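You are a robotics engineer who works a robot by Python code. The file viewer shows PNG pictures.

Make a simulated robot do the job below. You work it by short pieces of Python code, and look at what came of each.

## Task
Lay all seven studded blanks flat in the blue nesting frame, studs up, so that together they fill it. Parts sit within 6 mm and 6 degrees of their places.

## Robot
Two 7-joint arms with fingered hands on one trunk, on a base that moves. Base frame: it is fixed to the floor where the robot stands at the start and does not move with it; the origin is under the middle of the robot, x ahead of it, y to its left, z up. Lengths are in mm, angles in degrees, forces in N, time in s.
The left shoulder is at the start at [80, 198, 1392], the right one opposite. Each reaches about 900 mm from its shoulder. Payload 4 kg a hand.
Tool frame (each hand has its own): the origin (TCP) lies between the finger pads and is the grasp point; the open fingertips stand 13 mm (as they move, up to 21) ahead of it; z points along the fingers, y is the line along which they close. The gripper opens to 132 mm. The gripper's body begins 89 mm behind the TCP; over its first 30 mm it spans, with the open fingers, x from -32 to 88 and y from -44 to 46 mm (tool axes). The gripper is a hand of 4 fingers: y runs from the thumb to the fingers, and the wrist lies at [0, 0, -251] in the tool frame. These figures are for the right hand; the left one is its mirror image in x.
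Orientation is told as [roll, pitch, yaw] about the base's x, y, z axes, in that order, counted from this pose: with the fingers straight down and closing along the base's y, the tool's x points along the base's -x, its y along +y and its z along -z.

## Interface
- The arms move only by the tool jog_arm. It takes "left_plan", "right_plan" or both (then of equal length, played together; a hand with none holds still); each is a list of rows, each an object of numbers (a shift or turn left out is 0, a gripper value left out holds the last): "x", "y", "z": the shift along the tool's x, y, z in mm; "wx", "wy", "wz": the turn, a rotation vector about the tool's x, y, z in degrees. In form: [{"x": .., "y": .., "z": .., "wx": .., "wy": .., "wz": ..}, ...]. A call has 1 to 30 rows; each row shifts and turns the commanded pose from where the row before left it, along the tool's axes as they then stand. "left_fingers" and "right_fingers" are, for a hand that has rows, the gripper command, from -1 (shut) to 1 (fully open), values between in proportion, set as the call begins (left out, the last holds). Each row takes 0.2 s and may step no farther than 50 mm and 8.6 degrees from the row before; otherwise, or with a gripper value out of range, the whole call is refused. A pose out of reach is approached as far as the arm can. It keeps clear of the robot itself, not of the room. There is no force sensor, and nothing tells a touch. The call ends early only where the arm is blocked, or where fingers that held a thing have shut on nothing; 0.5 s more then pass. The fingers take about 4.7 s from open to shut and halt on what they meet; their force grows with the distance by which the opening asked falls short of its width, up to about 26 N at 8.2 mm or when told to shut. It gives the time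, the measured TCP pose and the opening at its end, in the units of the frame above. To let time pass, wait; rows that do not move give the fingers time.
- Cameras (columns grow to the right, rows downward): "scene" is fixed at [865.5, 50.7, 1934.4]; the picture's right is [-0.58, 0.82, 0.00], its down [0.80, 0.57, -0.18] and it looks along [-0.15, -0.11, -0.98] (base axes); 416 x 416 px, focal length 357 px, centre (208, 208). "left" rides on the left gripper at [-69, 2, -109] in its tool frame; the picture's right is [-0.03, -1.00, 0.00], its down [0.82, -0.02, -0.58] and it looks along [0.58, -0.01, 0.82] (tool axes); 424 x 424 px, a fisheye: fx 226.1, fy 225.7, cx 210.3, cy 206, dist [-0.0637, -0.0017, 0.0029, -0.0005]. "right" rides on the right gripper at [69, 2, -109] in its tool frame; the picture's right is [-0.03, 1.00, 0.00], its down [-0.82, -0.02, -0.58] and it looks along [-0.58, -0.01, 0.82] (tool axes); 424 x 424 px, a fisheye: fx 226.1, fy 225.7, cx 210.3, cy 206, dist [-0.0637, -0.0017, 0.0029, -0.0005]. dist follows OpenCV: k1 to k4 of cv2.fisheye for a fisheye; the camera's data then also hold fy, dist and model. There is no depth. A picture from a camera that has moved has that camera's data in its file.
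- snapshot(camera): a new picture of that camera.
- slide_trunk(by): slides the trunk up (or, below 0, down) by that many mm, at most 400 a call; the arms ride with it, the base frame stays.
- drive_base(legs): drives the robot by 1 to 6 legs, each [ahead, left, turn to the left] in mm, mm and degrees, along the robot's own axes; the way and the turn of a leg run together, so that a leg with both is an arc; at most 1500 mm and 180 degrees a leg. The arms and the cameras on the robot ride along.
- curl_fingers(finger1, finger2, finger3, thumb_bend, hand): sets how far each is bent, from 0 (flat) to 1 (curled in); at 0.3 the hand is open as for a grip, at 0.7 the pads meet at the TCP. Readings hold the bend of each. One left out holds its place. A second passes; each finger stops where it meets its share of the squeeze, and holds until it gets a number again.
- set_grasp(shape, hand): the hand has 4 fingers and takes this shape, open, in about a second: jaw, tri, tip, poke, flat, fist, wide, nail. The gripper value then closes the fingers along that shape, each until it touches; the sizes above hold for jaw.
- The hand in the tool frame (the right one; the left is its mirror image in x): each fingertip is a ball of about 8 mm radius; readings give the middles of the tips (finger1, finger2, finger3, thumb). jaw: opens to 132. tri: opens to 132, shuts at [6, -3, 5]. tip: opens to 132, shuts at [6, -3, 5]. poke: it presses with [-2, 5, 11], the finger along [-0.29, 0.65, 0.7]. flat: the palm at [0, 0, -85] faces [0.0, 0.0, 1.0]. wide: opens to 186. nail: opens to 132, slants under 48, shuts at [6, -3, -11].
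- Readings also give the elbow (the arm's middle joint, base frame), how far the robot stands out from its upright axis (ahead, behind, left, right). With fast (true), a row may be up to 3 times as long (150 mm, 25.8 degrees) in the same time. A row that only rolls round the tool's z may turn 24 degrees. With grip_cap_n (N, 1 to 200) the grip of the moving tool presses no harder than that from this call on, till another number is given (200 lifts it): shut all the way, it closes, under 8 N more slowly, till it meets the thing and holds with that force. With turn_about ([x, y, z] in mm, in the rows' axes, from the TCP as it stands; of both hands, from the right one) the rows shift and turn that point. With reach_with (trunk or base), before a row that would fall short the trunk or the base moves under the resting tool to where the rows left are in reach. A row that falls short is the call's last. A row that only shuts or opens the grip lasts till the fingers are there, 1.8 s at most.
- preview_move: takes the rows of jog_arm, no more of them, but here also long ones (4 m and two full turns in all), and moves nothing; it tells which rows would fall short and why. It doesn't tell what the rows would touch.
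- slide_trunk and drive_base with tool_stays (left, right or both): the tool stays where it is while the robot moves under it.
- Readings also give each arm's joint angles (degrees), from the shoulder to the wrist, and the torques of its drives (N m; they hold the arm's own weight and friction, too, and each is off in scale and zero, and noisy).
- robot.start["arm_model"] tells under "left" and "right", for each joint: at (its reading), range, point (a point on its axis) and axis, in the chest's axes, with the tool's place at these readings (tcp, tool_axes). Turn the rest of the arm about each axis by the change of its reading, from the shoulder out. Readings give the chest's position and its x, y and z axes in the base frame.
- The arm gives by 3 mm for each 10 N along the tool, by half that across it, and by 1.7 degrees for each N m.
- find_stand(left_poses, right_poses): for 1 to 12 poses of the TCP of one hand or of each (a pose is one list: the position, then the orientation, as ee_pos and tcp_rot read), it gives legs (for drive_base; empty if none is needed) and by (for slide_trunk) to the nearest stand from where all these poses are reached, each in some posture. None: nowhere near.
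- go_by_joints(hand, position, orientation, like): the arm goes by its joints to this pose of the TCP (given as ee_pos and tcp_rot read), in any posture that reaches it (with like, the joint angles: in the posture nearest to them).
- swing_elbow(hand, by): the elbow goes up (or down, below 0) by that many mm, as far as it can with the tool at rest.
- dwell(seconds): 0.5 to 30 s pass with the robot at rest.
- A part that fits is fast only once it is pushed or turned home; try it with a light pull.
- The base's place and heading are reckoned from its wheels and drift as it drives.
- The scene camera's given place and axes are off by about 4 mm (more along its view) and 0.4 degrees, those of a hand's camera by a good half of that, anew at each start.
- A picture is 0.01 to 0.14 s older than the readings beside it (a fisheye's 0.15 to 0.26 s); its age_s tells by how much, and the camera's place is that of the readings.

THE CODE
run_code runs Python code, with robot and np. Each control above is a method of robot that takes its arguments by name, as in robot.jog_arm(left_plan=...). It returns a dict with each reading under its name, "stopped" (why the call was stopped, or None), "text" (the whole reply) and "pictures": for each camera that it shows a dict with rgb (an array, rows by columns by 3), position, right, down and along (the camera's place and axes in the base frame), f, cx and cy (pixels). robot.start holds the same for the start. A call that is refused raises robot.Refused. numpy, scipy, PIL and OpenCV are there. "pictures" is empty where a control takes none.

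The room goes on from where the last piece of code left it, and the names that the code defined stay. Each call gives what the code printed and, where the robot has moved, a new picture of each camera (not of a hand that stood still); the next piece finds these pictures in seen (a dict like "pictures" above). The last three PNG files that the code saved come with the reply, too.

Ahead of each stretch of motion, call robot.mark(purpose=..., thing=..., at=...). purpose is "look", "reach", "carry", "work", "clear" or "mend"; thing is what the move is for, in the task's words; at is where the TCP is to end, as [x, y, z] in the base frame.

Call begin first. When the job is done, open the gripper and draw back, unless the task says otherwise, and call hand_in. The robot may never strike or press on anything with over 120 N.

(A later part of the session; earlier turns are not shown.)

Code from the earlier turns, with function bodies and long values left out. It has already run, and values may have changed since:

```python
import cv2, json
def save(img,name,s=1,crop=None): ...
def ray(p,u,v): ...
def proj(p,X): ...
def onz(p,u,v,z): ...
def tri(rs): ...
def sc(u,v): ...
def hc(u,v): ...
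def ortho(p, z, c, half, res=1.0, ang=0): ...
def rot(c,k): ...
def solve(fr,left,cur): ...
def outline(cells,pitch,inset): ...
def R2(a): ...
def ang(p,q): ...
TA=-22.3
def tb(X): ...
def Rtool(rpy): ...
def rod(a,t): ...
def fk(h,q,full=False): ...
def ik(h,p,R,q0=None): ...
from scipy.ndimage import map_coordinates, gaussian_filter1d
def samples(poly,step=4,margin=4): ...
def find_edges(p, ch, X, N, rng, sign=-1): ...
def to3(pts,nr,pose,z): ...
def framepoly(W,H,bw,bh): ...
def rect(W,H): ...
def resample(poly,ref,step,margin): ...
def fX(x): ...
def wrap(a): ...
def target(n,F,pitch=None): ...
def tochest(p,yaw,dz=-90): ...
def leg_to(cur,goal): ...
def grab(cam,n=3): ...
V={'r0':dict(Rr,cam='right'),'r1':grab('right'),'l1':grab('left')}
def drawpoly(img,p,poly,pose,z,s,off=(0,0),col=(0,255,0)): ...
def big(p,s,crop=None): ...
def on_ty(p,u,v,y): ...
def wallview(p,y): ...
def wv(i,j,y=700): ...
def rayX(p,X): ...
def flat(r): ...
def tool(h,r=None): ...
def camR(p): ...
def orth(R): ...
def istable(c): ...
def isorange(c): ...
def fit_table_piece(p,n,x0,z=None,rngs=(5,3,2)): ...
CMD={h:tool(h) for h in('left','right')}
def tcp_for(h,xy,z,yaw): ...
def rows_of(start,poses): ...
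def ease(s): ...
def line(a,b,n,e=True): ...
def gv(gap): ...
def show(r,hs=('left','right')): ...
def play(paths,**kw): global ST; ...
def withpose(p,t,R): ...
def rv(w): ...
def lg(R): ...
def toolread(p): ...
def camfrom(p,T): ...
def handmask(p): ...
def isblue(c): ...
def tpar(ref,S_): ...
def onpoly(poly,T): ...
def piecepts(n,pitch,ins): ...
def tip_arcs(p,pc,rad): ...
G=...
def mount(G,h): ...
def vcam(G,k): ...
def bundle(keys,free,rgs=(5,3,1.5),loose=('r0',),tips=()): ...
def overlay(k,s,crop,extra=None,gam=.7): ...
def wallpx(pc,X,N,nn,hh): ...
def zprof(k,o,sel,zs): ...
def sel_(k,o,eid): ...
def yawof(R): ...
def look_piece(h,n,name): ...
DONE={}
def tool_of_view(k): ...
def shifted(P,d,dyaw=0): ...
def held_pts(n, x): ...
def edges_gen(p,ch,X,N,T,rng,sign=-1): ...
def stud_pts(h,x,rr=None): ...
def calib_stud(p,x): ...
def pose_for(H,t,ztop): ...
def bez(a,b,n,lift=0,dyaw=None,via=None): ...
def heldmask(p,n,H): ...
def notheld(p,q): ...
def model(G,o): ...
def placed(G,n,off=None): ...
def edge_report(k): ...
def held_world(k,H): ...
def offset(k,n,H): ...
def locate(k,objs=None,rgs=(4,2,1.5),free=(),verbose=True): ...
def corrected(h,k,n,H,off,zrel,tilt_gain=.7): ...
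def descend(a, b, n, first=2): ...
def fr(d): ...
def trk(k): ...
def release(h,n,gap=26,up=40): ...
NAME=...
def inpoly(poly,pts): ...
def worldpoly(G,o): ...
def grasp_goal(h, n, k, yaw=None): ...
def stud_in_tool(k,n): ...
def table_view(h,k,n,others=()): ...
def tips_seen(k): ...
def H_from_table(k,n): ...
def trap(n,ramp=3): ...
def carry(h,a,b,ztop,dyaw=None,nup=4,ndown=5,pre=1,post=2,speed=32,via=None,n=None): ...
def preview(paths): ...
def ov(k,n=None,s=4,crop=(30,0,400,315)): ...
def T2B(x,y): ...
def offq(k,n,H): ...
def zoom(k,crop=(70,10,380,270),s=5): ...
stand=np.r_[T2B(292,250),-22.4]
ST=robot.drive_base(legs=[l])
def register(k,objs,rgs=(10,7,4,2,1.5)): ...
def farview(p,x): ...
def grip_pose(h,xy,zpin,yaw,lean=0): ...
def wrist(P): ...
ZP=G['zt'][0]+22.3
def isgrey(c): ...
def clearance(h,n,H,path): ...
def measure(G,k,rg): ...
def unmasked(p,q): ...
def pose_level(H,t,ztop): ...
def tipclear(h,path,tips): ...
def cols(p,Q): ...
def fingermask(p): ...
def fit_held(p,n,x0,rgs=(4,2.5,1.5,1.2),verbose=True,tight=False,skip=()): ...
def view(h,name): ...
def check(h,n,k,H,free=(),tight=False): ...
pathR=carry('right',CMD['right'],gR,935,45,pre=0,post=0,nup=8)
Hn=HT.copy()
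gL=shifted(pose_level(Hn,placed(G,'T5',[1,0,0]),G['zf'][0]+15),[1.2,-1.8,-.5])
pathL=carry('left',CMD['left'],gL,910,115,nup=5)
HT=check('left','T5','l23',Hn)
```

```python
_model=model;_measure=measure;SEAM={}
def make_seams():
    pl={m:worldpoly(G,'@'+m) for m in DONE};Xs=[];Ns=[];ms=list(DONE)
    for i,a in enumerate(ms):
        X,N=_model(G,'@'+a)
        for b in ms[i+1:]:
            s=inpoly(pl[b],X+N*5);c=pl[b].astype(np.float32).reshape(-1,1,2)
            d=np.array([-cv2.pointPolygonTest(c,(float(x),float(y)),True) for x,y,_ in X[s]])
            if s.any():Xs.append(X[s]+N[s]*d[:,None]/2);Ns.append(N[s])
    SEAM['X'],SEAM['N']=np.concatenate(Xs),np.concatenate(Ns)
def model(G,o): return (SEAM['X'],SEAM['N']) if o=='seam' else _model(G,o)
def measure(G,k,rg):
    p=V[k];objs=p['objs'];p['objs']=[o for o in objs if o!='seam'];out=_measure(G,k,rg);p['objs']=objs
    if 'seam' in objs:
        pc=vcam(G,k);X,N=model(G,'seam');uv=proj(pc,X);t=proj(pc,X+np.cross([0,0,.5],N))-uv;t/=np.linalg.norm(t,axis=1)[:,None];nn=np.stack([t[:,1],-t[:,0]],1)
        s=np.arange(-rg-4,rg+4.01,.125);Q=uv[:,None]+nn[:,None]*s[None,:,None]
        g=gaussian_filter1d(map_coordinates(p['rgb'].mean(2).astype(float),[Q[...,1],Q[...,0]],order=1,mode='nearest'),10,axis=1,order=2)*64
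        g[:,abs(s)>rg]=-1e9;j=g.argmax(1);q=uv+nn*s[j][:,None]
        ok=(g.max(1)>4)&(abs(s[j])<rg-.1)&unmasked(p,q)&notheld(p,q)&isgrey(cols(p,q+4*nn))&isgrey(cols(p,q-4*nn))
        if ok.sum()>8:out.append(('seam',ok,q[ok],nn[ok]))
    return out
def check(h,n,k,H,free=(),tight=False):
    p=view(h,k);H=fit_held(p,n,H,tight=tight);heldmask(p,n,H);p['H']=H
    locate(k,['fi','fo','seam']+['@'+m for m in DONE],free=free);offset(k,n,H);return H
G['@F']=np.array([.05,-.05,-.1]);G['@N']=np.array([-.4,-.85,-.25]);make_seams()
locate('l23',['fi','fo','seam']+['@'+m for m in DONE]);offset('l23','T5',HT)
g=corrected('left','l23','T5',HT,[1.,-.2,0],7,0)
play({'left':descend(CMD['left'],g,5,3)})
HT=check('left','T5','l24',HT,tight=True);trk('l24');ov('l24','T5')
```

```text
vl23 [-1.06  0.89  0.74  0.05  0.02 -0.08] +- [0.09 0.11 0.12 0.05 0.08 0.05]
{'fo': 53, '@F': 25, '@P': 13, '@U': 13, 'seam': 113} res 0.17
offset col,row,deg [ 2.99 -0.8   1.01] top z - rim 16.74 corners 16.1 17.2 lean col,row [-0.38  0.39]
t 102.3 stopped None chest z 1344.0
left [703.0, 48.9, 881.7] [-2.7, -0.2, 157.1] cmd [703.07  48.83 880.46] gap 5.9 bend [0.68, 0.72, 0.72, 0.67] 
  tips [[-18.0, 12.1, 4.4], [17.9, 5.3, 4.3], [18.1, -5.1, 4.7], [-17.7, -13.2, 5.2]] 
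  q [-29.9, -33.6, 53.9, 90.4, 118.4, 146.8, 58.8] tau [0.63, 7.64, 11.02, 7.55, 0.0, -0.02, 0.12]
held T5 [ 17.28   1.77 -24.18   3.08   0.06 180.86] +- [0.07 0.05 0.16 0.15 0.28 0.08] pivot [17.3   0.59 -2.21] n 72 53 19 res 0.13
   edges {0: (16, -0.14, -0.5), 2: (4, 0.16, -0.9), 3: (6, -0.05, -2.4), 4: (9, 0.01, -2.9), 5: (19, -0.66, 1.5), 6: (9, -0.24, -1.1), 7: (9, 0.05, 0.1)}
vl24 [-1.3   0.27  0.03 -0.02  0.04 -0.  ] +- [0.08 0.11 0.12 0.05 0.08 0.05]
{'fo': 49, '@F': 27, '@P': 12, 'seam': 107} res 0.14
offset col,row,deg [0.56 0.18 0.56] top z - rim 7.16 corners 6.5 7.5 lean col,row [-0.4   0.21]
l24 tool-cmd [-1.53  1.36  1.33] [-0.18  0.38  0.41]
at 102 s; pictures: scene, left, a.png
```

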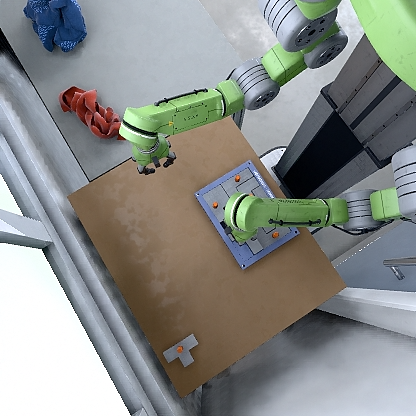

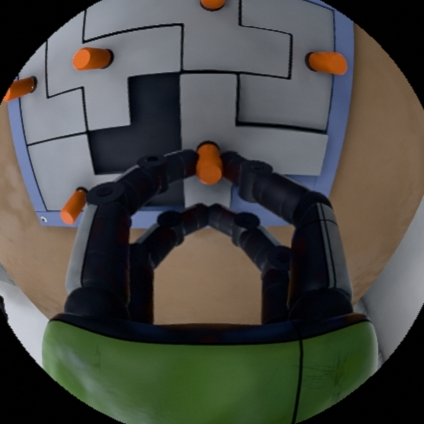

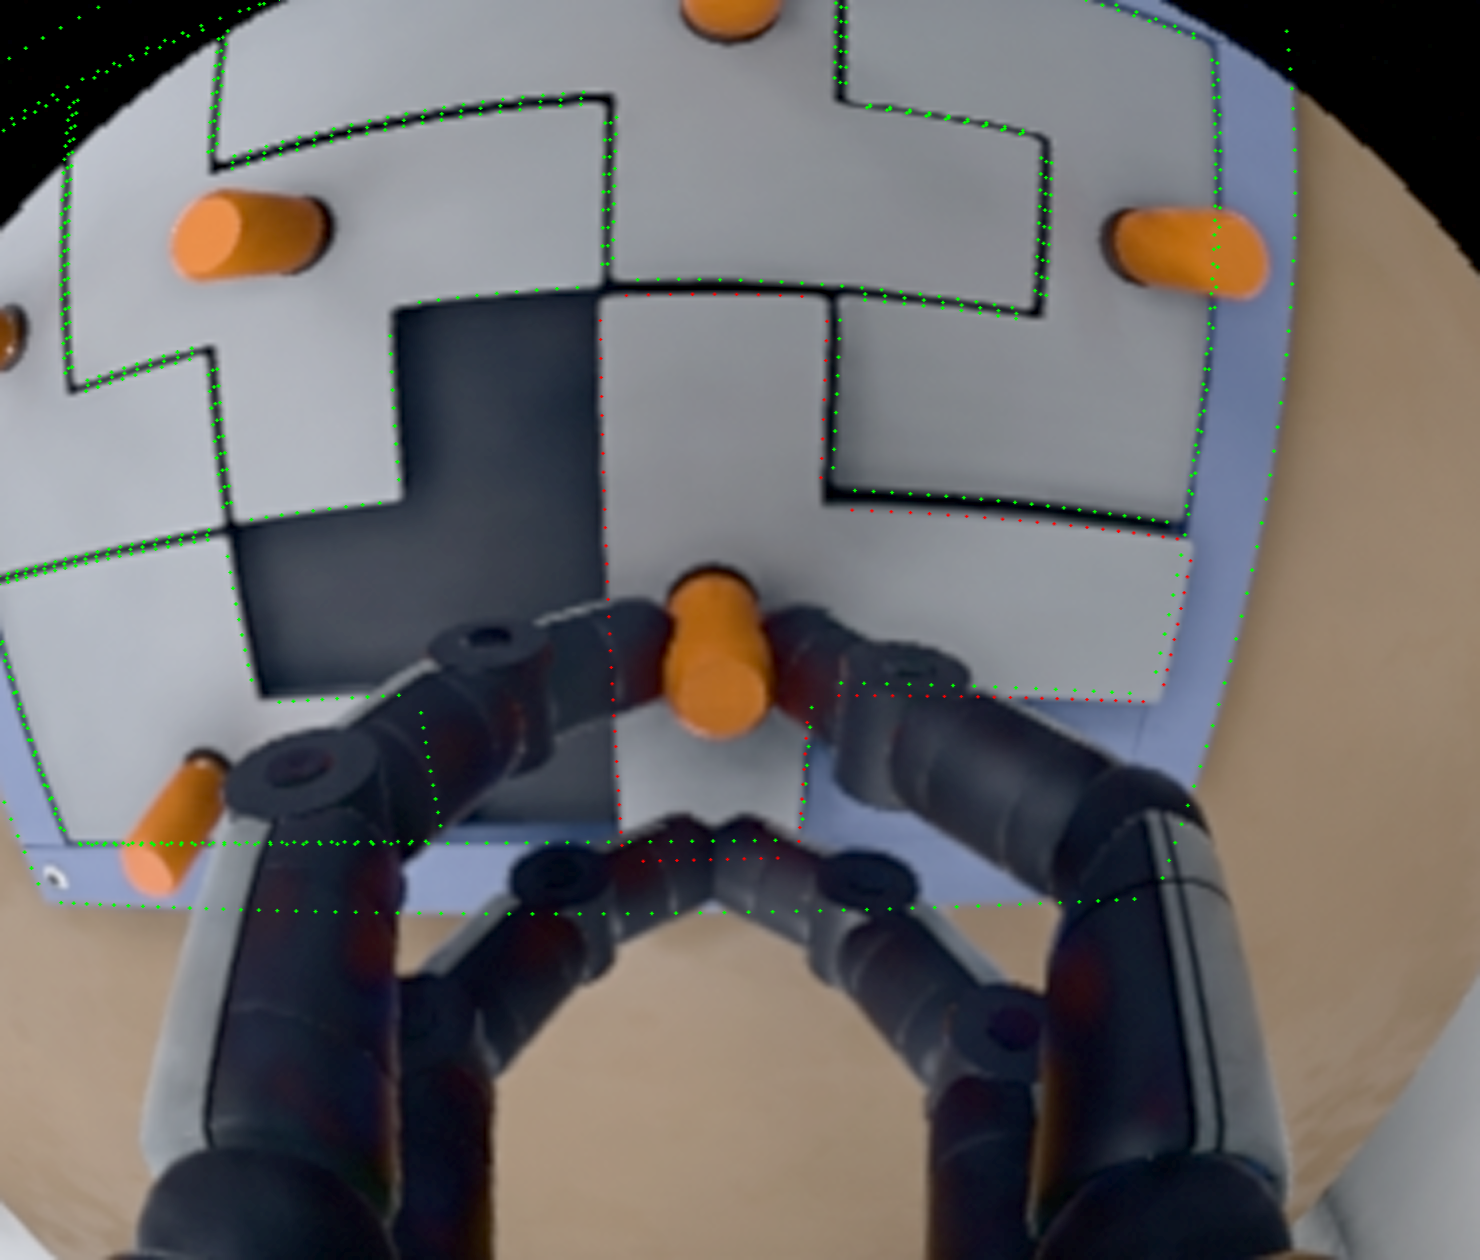

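```python
aim=np.array([.6,-.15,.1])
g=corrected('left','l24','T5',HT,aim,5.2,0)
play({'left':descend(CMD['left'],g,2,2)})
HT=check('left','T5','l25',HT,tight=True);trk('l25');off,z=offq('l25','T5',HT);last='l25'
if np.all(abs(off-aim)<[.9,.45,.3]):
    g=corrected('left','l25','T5',HT,np.r_[off[0],(aim[1]+off[1])/2,off[2]],.8,0)
    play({'left':line(CMD['left'],g,3,False)})
    H2=check('left','T5','l26',HT);trk('l26');offset('l26','T5',HT);last='l26'
zoom(last,(80,40,370,250))
```

```text
t 103.2 stopped None chest z 1344.0
left [702.4, 49.7, 878.9] [-3.1, -0.1, 156.6] cmd [702.68  48.78 878.5 ] gap 5.9 bend [0.68, 0.72, 0.72, 0.67] 
  tips [[-18.0, 12.1, 4.4], [17.9, 5.3, 4.3], [18.1, -5.1, 4.7], [-17.7, -13.2, 5.2]] 
  q [-30.5, -33.5, 53.2, 90.8, 118.6, 145.9, 59.5] tau [1.12, 6.66, 11.06, 7.47, 0.0, -0.01, 0.06]
held T5 [ 17.22   1.77 -24.17   3.17   0.23 180.97] +- [0.07 0.05 0.16 0.15 0.28 0.08] pivot [17.31  0.55 -2.21] n 72 52 19 res 0.1
   edges {0: (16, -0.09, -0.5), 2: (3, 0.05, -0.9), 3: (6, -0.05, -2.4), 4: (9, -0.03, -2.9), 5: (20, -0.23, 1.5), 6: (9, -0.38, -1.1), 7: (9, 0.12, 0.1)}
vl25 [-1.4  -0.05  0.29 -0.01  0.06  0.04] +- [0.08 0.11 0.12 0.05 0.08 0.05]
{'fo': 47, '@F': 27, '@P': 9, 'seam': 106} res 0.16
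offset col,row,deg [ 0.49 -0.71  0.18] top z - rim 3.68 corners 3.5 3.9 lean col,row [-0.1  -0.19]
l25 tool-cmd [-2.22  1.58 -0.12] [0.08 0.01 0.38]
at 103 s; pictures: scene, a.png
```

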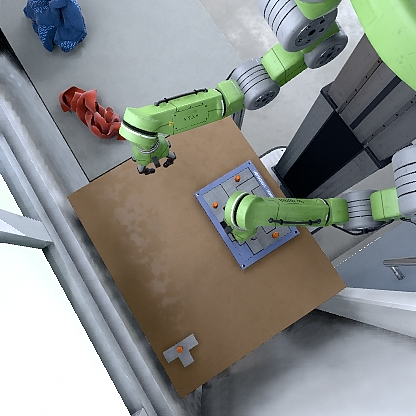

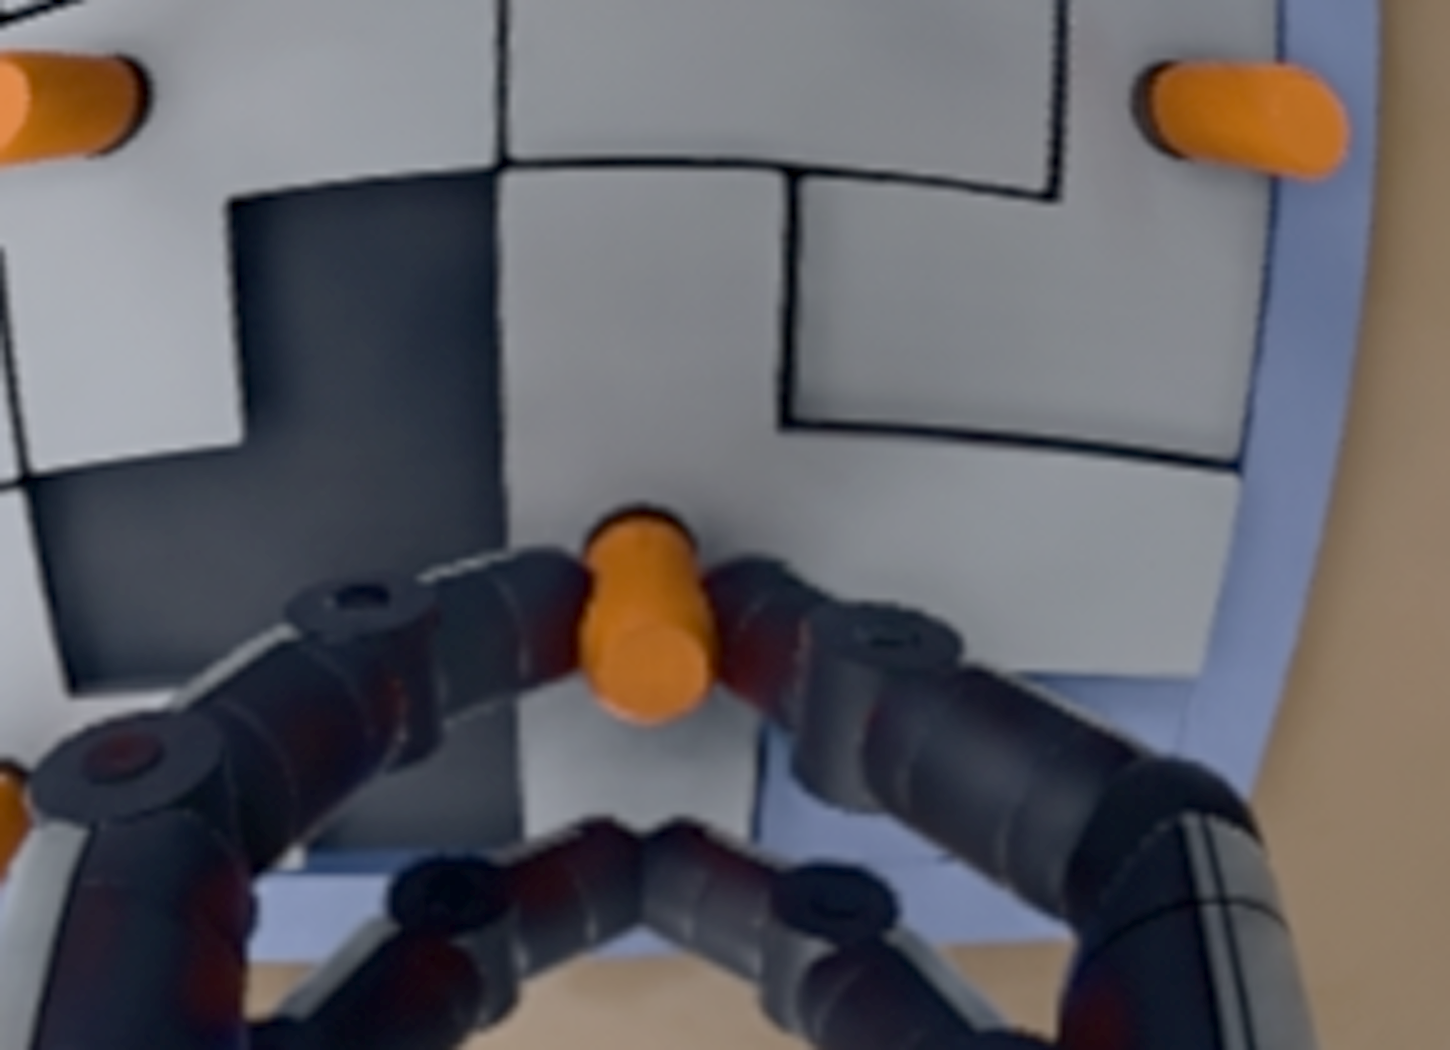

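```python
g=corrected('left','l25','T5',HT,[.45,-.25,.18],.8,0)
play({'left':descend(CMD['left'],g,4,1)})
H2=check('left','T5','l26',HT);trk('l26');offset('l26','T5',HT);zoom('l26',(80,40,370,250))
```

```text
t 104.2 stopped None chest z 1344.0
left [704.3, 49.4, 874.7] [-3.0, 0.0, 156.6] cmd [703.13  48.63 875.62] gap 5.9 bend [0.68, 0.72, 0.72, 0.67] 
  tips [[-18.0, 12.1, 4.4], [17.9, 5.3, 4.3], [18.1, -5.1, 4.7], [-17.7, -13.2, 5.2]] 
  q [-30.2, -33.1, 52.4, 90.8, 119.1, 145.2, 59.8] tau [0.68, 7.61, 11.07, 7.13, -0.03, -0.01, 0.11]
held T5 [ 17.31   1.78 -24.     3.53   0.28 180.91] +- [0.08 0.06 0.32 0.25 0.41 0.09] pivot [17.42  0.42 -2.04] n 72 52 20 res 0.1
   edges {0: (16, -0.14, -0.5), 2: (3, 0.16, -0.9), 3: (6, 0.01, -2.4), 4: (9, -0.01, -2.9), 5: (20, -0.06, 1.5), 6: (9, -0.26, -1.1), 7: (9, 0.1, 0.1)}
vl26 [-2.78  0.81  1.24  0.01  0.06  0.05] +- [0.07 0.11 0.11 0.05 0.08 0.05]
{'fo': 45, '@F': 27, '@P': 9, 'seam': 104} res 0.13
offset col,row,deg [-0.1  -0.09  0.15] top z - rim 1.9 corners 1.1 2.2 lean col,row [-0.5  -0.22]
l26 tool-cmd [-1.76  2.06  0.81] [0.06 0.03 0.41]
offset col,row,deg [-0.14  0.    0.21] top z - rim 1.73 corners 1.5 1.9 lean col,row [-0.14 -0.18]
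at 104 s; pictures: scene, a.png
```

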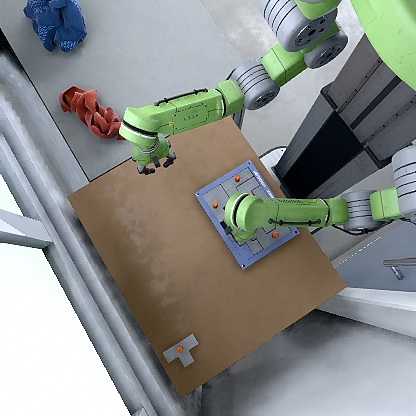

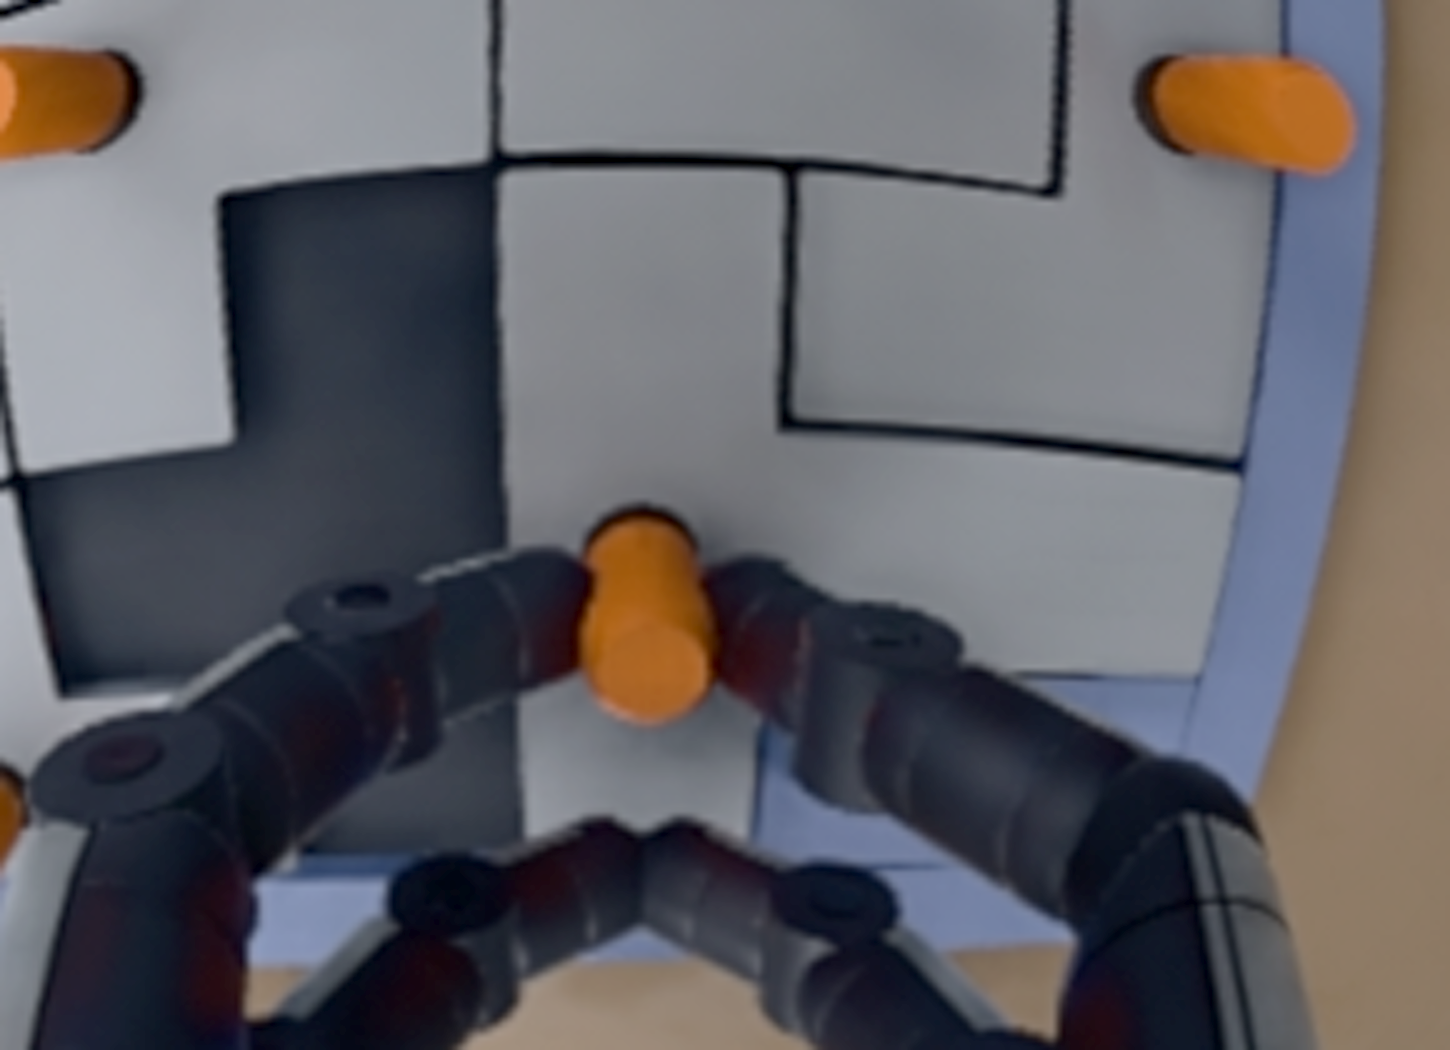

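```python
g=corrected('left','l26','T5',HT,[-1.2,0,.1],-.3,0)
play({'left':descend(CMD['left'],g,3,2)})
H2=check('left','T5','l27',HT);trk('l27');offset('l27','T5',HT);zoom('l27',(80,40,370,250))
```

```text
t 105.3 stopped None chest z 1344.0
left [703.2, 52.1, 874.2] [-2.9, 0.1, 156.1] cmd [703.53  49.57 873.59] gap 5.9 bend [0.68, 0.72, 0.72, 0.67] 
  tips [[-18.0, 12.1, 4.4], [17.9, 5.3, 4.3], [18.1, -5.1, 4.7], [-17.7, -13.2, 5.2]] 
  q [-30.1, -33.2, 51.9, 91.1, 119.7, 144.6, 59.7] tau [0.79, 6.4, 11.12, 7.07, -0.18, 0.06, 0.07]
held T5 [ 17.22   1.89 -24.18   3.36   0.66 181.07] +- [0.07 0.06 0.31 0.24 0.35 0.08] pivot [17.47  0.6  -2.22] n 71 51 20 res 0.07
   edges {0: (16, -0.04, -0.5), 2: (3, 0.16, -0.9), 3: (5, 0.07, -2.4), 4: (9, -0.04, -2.8), 5: (20, 0.16, 1.4), 6: (9, -0.05, -1.1), 7: (9, 0.02, 0.0)}
vl27 [-1.18 -0.5  -0.12  0.03  0.05  0.06] +- [0.07 0.11 0.12 0.05 0.08 0.05]
{'fo': 45, '@F': 27, '@P': 9, 'seam': 104} res 0.17
offset col,row,deg [-1.11 -0.32 -0.24] top z - rim -1.09 corners -1.9 -0.4 lean col,row [-0.44 -0.64]
l27 tool-cmd [-2.12  2.17  0.04] [-0.05  0.03 -0.02]
offset col,row,deg [-1.24 -0.35 -0.33] top z - rim -1.08 corners -1.5 -0.8 lean col,row [-0.23 -0.22]
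at 105 s; pictures: scene, a.png
```

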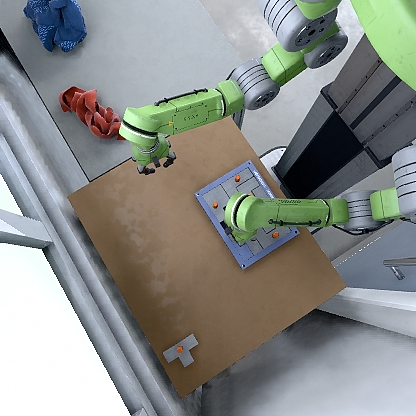

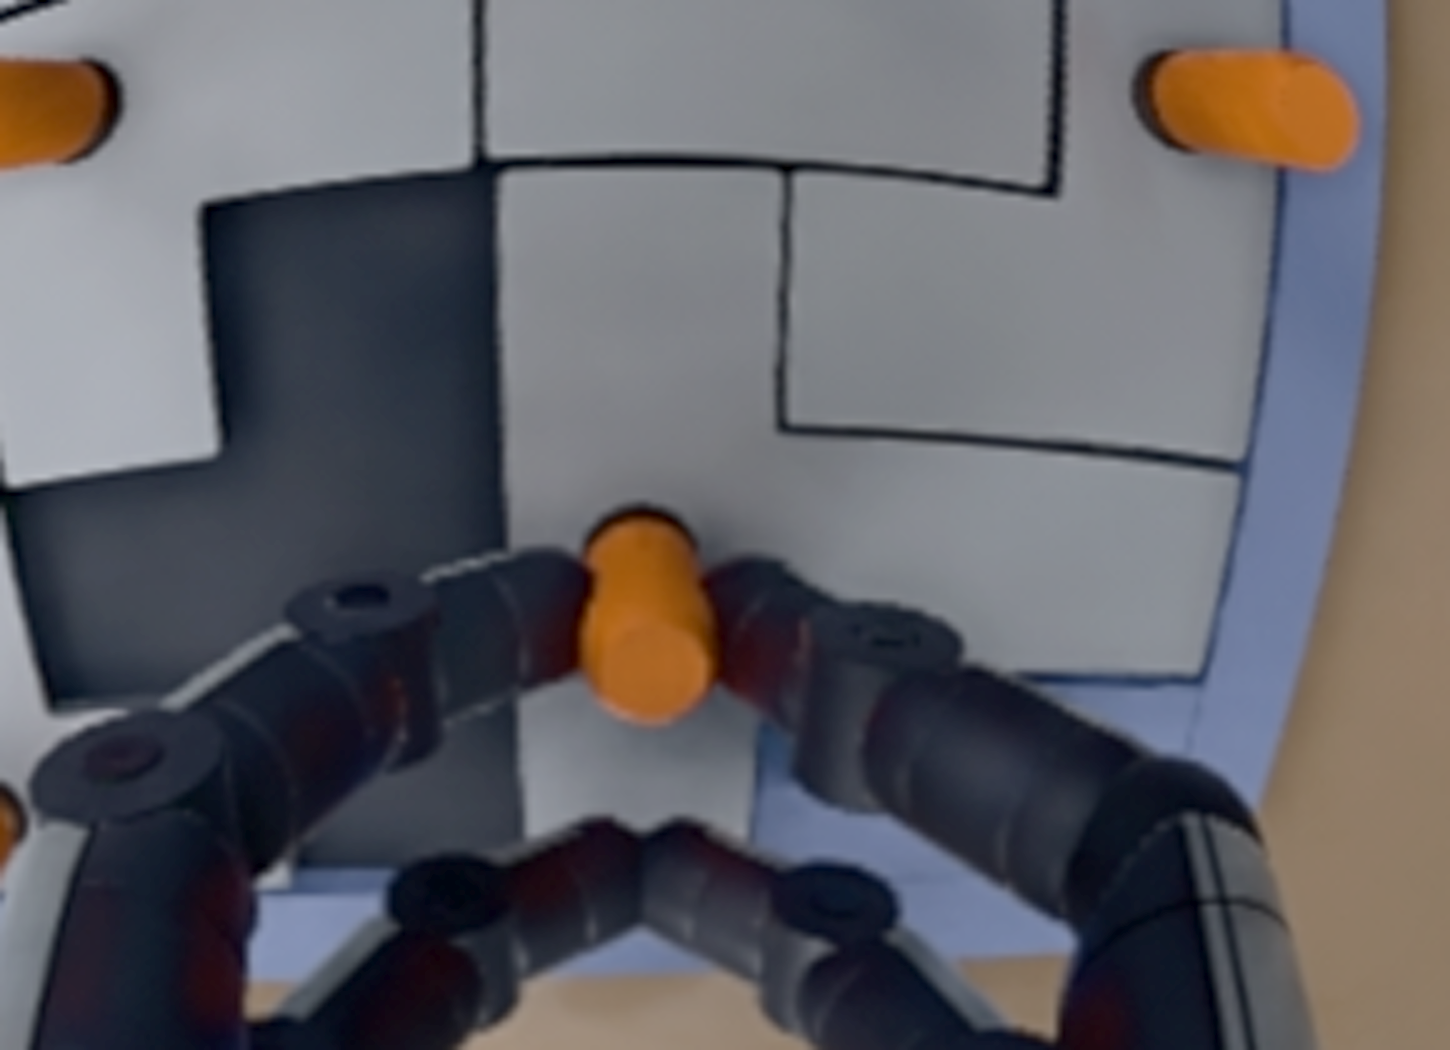

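```python
release('left','T5',up=38);DONE['T5']=1;G['@T5']=np.array([-1.15,-.3,-.25]);make_seams()
view('left','l28');locate('l28',['fi','fo','seam']+['@'+m for m in DONE],free=['@T5']);ov('l28');make_seams()
phi=TA+180-217
gL=grip_pose('left',G['T4'][:2]-[1,1],ZP+28,phi,12)
pathL=carry('left',CMD['left'],gL,912,-217,pre=0,post=2,ndown=5,nup=1);print(len(pathL))
tipclear('left',pathL,ST['left_fingertips'])
for a in pathL[::3]+pathL[-1:]:c=a[0]+a[1]@[-92,0,-120];print(wrist(a),tb(c),round(c[2]))
q,e=ik('left',R2(-stand[2]).dot(gL[0][:2]-stand[:2]).tolist()+[gL[0][2]-1340],rv([0,0,-stand[2]])@gL[1],[5,20,40,40,145,110,-160]);print(q,e)
t=placed(G,'T4',[0,0,0]);pl=grip_pose('left',t,G['zf'][0]-1.2+22.3,phi+wrap(t[2]-G['T4'][2]),12);print(wrist(pl))
tipclear('left',[shifted(pl,[0,0,z]) for z in(0,5,10,20)],ST['left_fingertips']);tipclear('left',[pl],V['l27']['tips'])
r=preview({'left':pathL})
```

```text
t 108.2 stopped None chest z 1344.0
left [703.3, 49.4, 913.1] [-2.9, 0.2, 156.1] cmd [703.53  49.57 911.59] gap 25.8 bend [0.62, 0.62, 0.62, 0.62] 
  tips [[-17.4, 21.6, 5.4], [18.2, 21.2, 6.0], [17.8, -20.9, 5.0], [-17.6, -20.5, 5.2]] 
  q [-30.0, -37.5, 62.9, 88.3, 112.2, 153.5, 52.0] tau [0.51, 5.45, 10.54, 6.16, -0.11, 0.1, 0.08]
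vl28 [-1.04  0.71 -4.63  0.06 -0.07  0.06] +- [0.1  0.11 0.13 0.06 0.08 0.04]
@T5 [-1.1  -0.3  -0.25] +- [0.12 3.   0.19]
{'fo': 60, '@F': 27, '@P': 14, '@T5': 25, 'seam': 157} res 0.13
31
fingers clear of studs [19, 18, 19, 23, 31, 39, 46, 53, 62, 72, 79, 89, 102, 117, 134, 153, 174, 194, 214, 230, 241, 249, 257, 267, 279, 292, 304, 312, 314, 314, 314]
[ 634.  301. 1163.] [542. 313.] 1032
[ 654.  315. 1163.] [575. 356.] 1030
[ 679.  337. 1162.] [627. 407.] 1028
[ 702.  362. 1161.] [689. 448.] 1027
[ 728.  392. 1160.] [757. 477.] 1028
[ 756.  424. 1159.] [824. 493.] 1032
[ 788.  458. 1158.] [885. 496.] 1037
[ 824.  491. 1158.] [935. 491.] 1043
[ 863.  523. 1158.] [972. 483.] 1047
[ 897.  546. 1151.] [992. 478.] 1042
[ 900.  548. 1140.] [993. 477.] 1031
[ 900.  548. 1140.] [993. 477.] 1031
[  10.48   21.91   46.75   24.8   156.62  103.15 -170.  ] 0.0013974648711031143
[ 669.  237. 1118.]
fingers clear of studs [7, 7, 7, 10]
fingers clear of studs [8]
Traceback (most recent call last):
  File "code78", line 12, in <module>
    r=preview({'left':pathL})
  File "code39", line 18, in preview
    r=robot.preview_move(**{h+'_plan':rows_of(CMD[h],ps) for h,ps in paths.items()});print('preview:',r['text'][:600]);return r
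Refused: the rows must be a list of 1 to 30 entries
at 108 s; pictures: scene, left, a.png
```

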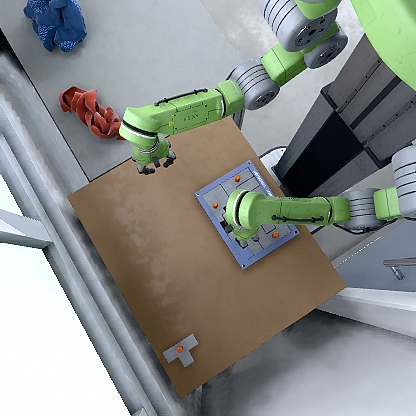

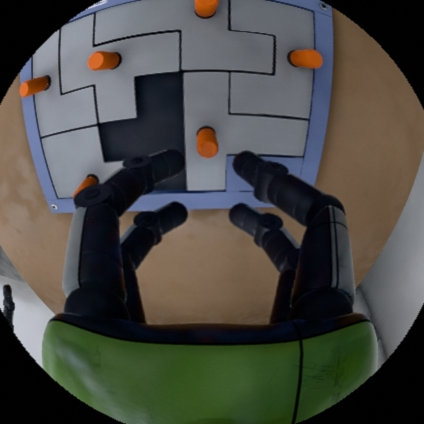

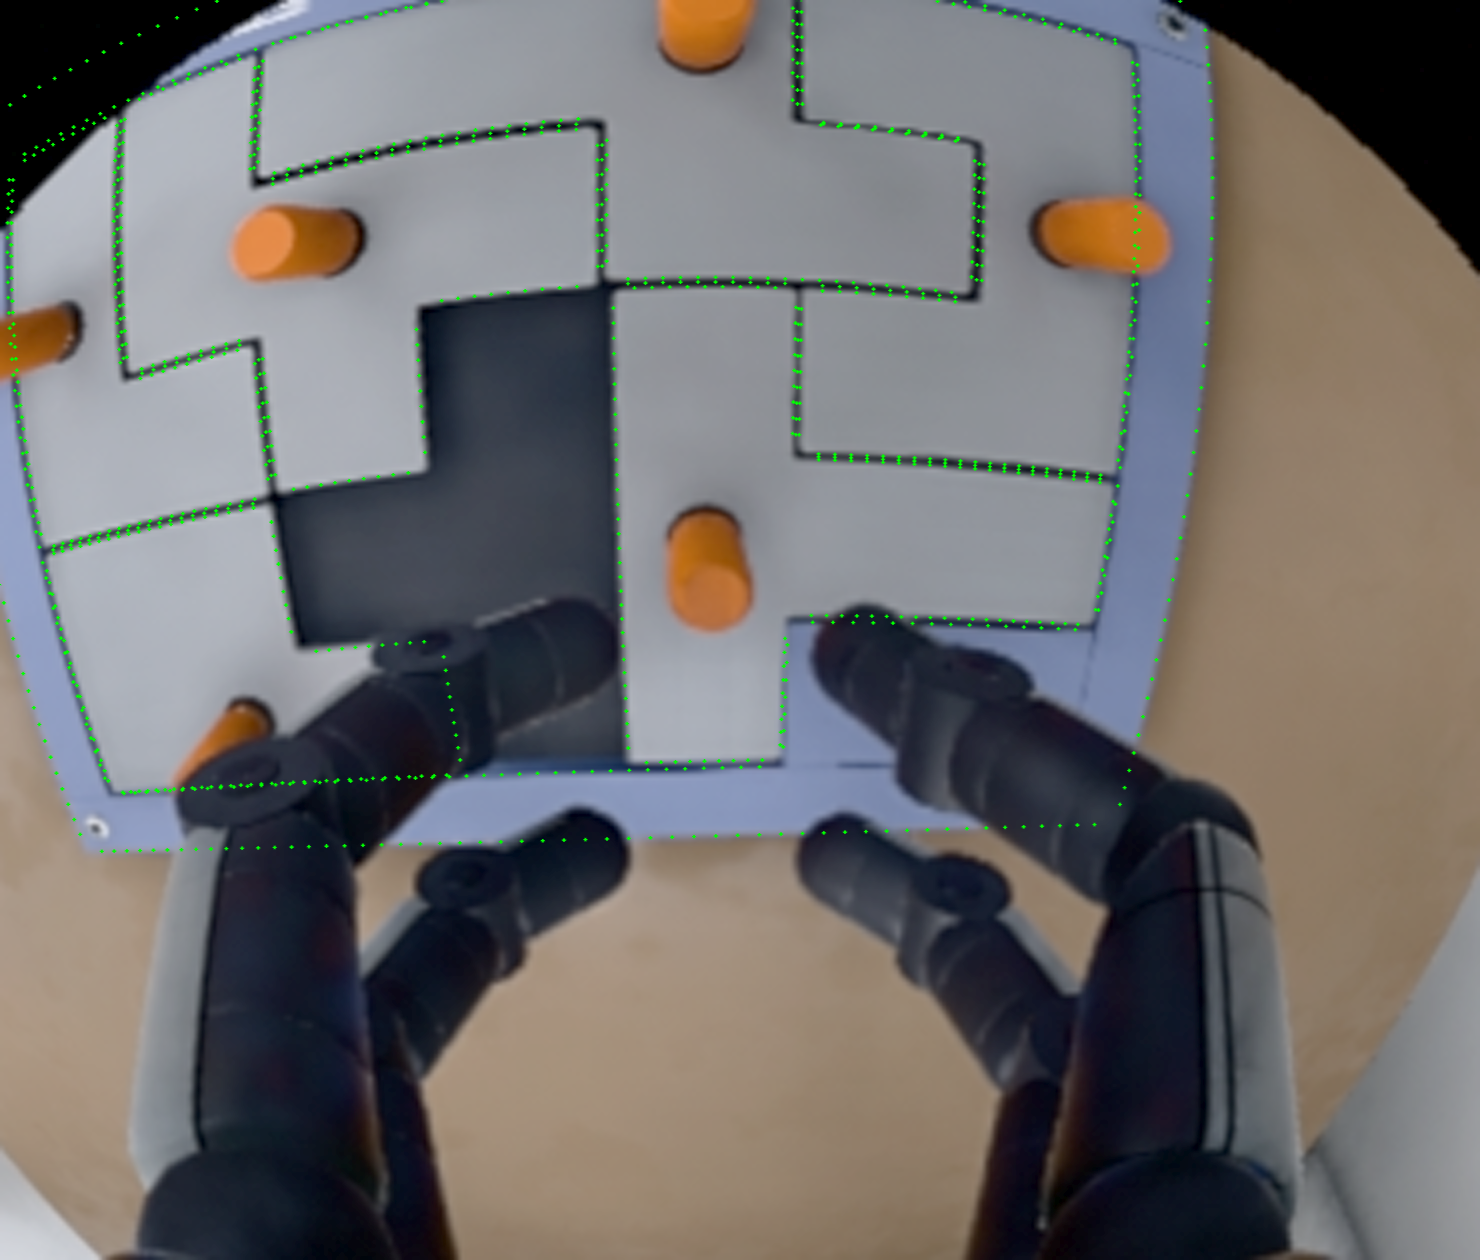

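```python
phi=TA+180-214
gL=grip_pose('left',G['T4'][:2]-[1,1],ZP+30,phi,11.5)
pathL=carry('left',CMD['left'],gL,912,-213,pre=0,post=2,ndown=5,nup=1,n=28)
print(max(np.linalg.norm([r_['wx'],r_['wy'],r_['wz']]) for r_ in rows_of(CMD['left'],pathL)),wrist(gL))
pl=grip_pose('left',t,G['zf'][0]-1.2+22.3,phi+wrap(t[2]-G['T4'][2]),11.5);tipclear('left',[shifted(pl,[0,0,z]) for z in(0,5,10,20)],ST['left_fingertips'])
for z in (0,50):
    q,e=ik('left',R2(-stand[2]).dot(pl[0][:2]-stand[:2]).tolist()+[pl[0][2]+z-1344],rv([0,0,-stand[2]])@pl[1],[-30,-20,50,70,115,155,0]);print(q,e)
r=preview({'left':pathL})
r=preview({'left':pathL[2::3]+[shifted(gL,[0,0,-30]),shifted(gL,[0,0,25])]+carry('left',shifted(gL,[0,0,25]),pl,925,180)[2::2]+[pl]})
```

```text
8.431733738023626 [ 899.  544. 1142.]
fingers clear of studs [6, 6, 6, 9]
[-34.85 -29.49  72.26  57.62 121.52 146.31  32.64] 0.0003186008795945812
[-34.85 -33.    83.18  55.03 110.56 159.13  21.7 ] 0.0008785050394895318
preview: every row is in reach
left fingertips at the last pose, as now bent (base frame): [[1093.0, 118.0, 894.0], [1073.0, 147.0, 887.0], [1039.0, 124.0, 887.0], [1058.0, 95.0, 894.0]]
preview: every row is in reach
left fingertips at the last pose, as now bent (base frame): [[654.0, 15.0, 872.0], [674.0, -14.0, 865.0], [709.0, 10.0, 865.0], [689.0, 39.0, 872.0]]
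at 108 s; pictures: scene
```

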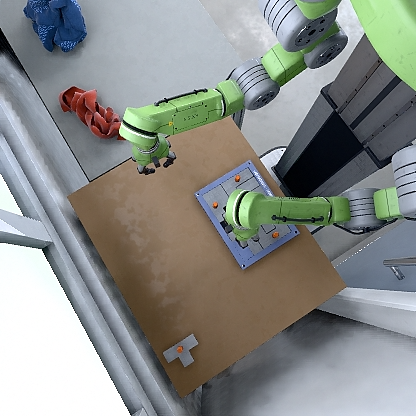

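```python
robot.mark(purpose='reach',thing=NAME['T4'],at=(gL[0]-[0,0,30]).tolist())
play({'left':pathL});print(ST['stands out'])
view('left','l29');locate('l29',['T4'],rgs=(7,4,2,1.5),free=['T4']);trk('l29');stud_in_tool('l29','T4');print(grasp_goal('left','T4','l29')[0]-CMD['left'][0]);ov('l29',None,3)
```

```text
t 114.5 stopped None chest z 1344.3
left [1064.0, 121.7, 895.2] [-0.1, -11.2, -56.1] cmd [1066.06  120.19  896.26] gap 25.8 bend [0.62, 0.62, 0.62, 0.62] 
  tips [[-17.4, 21.6, 5.4], [18.2, 21.2, 6.0], [17.8, -20.9, 5.0], [-17.6, -20.5, 5.2]] 
  q [10.1, 19.9, 48.7, 25.4, 155.4, 103.9, -167.0] tau [0.93, 23.68, 13.78, 6.99, 0.22, -0.02, 0.13]
[711.0, 275.0, 350.0, 326.0]
Traceback (most recent call last):
  File "code80", line 4, in <module>
    view('left','l29');locate('l29',['T4'],rgs=(7,4,2,1.5),free=['T4']);trk('l29');stud_in_tool('l29','T4');print(grasp_goal('left','T4','l29')[0]-CMD['left'][0]);ov('l29',None,3)
                       ~~~~~~^^^^^^^^^^^^^^^^^^^^^^^^^^^^^^^^^^^^^^^^^^
  File "code27", line 15, in locate
    r=least_squares(f,np.concatenate([G[n] for n in names]));G.update(un(r.x))
  File "code27", line 13, in f
    g=un(x);e=ee(g);c=.25*rg/1.5
              ~~^^^
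  File "code27", line 11, in ee
    pc=vcam(g,k);return np.concatenate([np.sum((proj(pc,model(g,o)[0][ok])-q)*nn,1)+g['bias'][0] for o,ok,q,nn in M])
                        ~~~~~~~~~~~~~~^^^^^^^^^^^^^^^^^^^^^^^^^^^^^^^^^^^^^^^^^^^^^^^^^^^^^^^^^^^^^^^^^^^^^^^^^^^^^^^
ValueError: need at least one array to concatenate
at 114 s; pictures: scene, left
```

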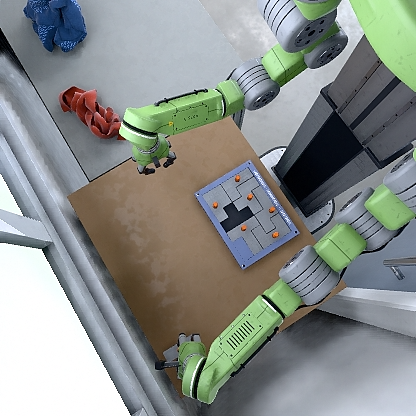

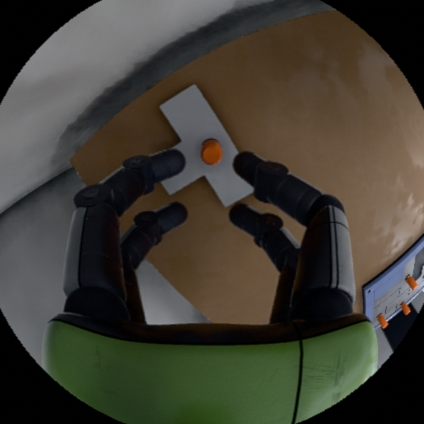

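```python
def dark_view(h,k,n):
    p=view(h,k);p['rgb']=p['rgb']*1.7*np.array([.98,1,1.03],np.float32);locate(k,[n],rgs=(7,4,2,1.5),free=[n]);trk(k);return stud_in_tool(k,n)
dark_view('left','l29','T4');print(grasp_goal('left','T4','l29')[0]-CMD['left'][0]);ov('l29',None,3)
```

```text
vl29 [ 0.3   0.06 -0.01  0.   -0.    0.  ] +- [1.34 1.34 0.79 0.1  0.1  0.2 ]
T4 [1076.18  105.46  -23.19] +- [1.38 1.36 0.56]
{'T4': 10} res 0.04
l29 tool-cmd [-0.51  1.76 -1.43] [0.18 0.3  0.15]
stud - pinch (tool) [ 4.55 -0.27 28.12]
[  0.26  -1.02 -28.47]
at 114 s; pictures: a.png
```

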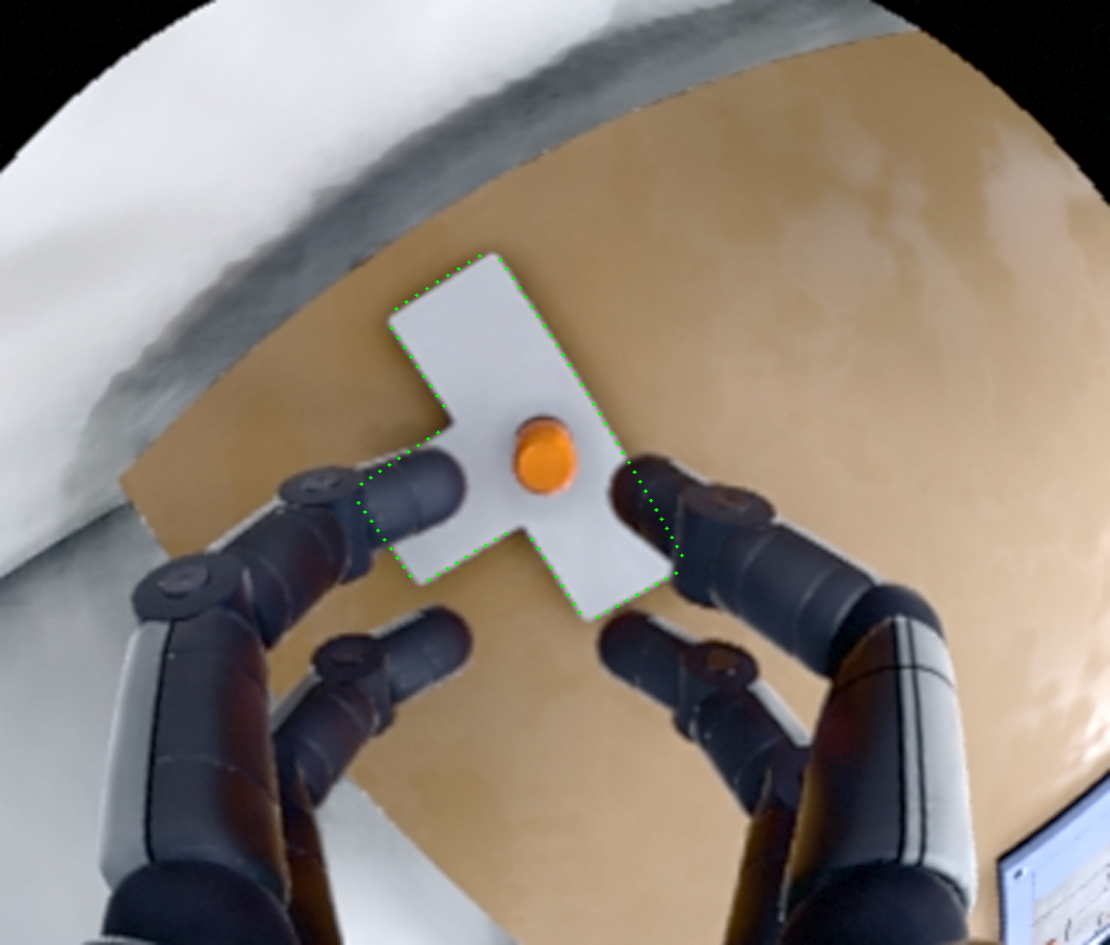

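```python
def isorange(c): return ((c[:,0]-c[:,1])/c.mean(1)>.5)&((c[:,0]-c[:,2])/c.mean(1)>.7)
dark_view('left','l29','T4');gL=grasp_goal('left','T4','l29');d=gL[0]-CMD['left'][0];print(d)
assert np.linalg.norm(d[:2])<4 and -32<d[2]<-26
play({'left':descend(CMD['left'],shifted(gL,[0,0,.3]),6,2)})
dT=dark_view('left','l30','T4');H4=H_from_table('l30','T4');print(H4);ov('l30',None,3)
```

```text
vl29 [ 0.2  -0.06  1.09  0.   -0.    0.  ] +- [1.34 1.34 0.39 0.1  0.1  0.2 ]
T4 [1075.4   105.69  -23.32] +- [1.35 1.35 0.24]
{'T4': 54} res 0.09
l29 tool-cmd [-0.62  1.65 -0.32] [0.18 0.3  0.15]
stud - pinch (tool) [ 5.42 -0.64 29.08]
[ -0.42  -0.67 -29.57]
t 116.1 stopped None chest z 1344.3
left [1064.2, 122.1, 864.7] [-0.1, -11.2, -56.1] cmd [1065.64  119.52  866.98] gap 25.8 bend [0.62, 0.62, 0.62, 0.62] 
  tips [[-17.4, 21.6, 5.4], [18.2, 21.2, 6.0], [17.8, -20.9, 5.0], [-17.6, -20.5, 5.2]] 
  q [10.1, 21.0, 43.9, 25.3, 157.7, 98.8, -165.0] tau [0.41, 22.41, 14.1, 7.22, 0.15, 0.06, 0.09]
vl30 [-0.03 -0.33 -0.18 -0.   -0.   -0.  ] +- [1.34 1.34 0.7  0.1  0.1  0.2 ]
T4 [1075.53  107.    -23.46] +- [1.35 1.34 0.27]
{'T4': 33} res 0.03
l30 tool-cmd [-0.97  2.53 -2.35] [0.13 0.27 0.2 ]
stud - pinch (tool) [-0.25  0.62 -1.69]
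[ 13.91   0.68 -25.18   0.16  11.24  32.61]
at 116 s; pictures: scene, left, a.png
```

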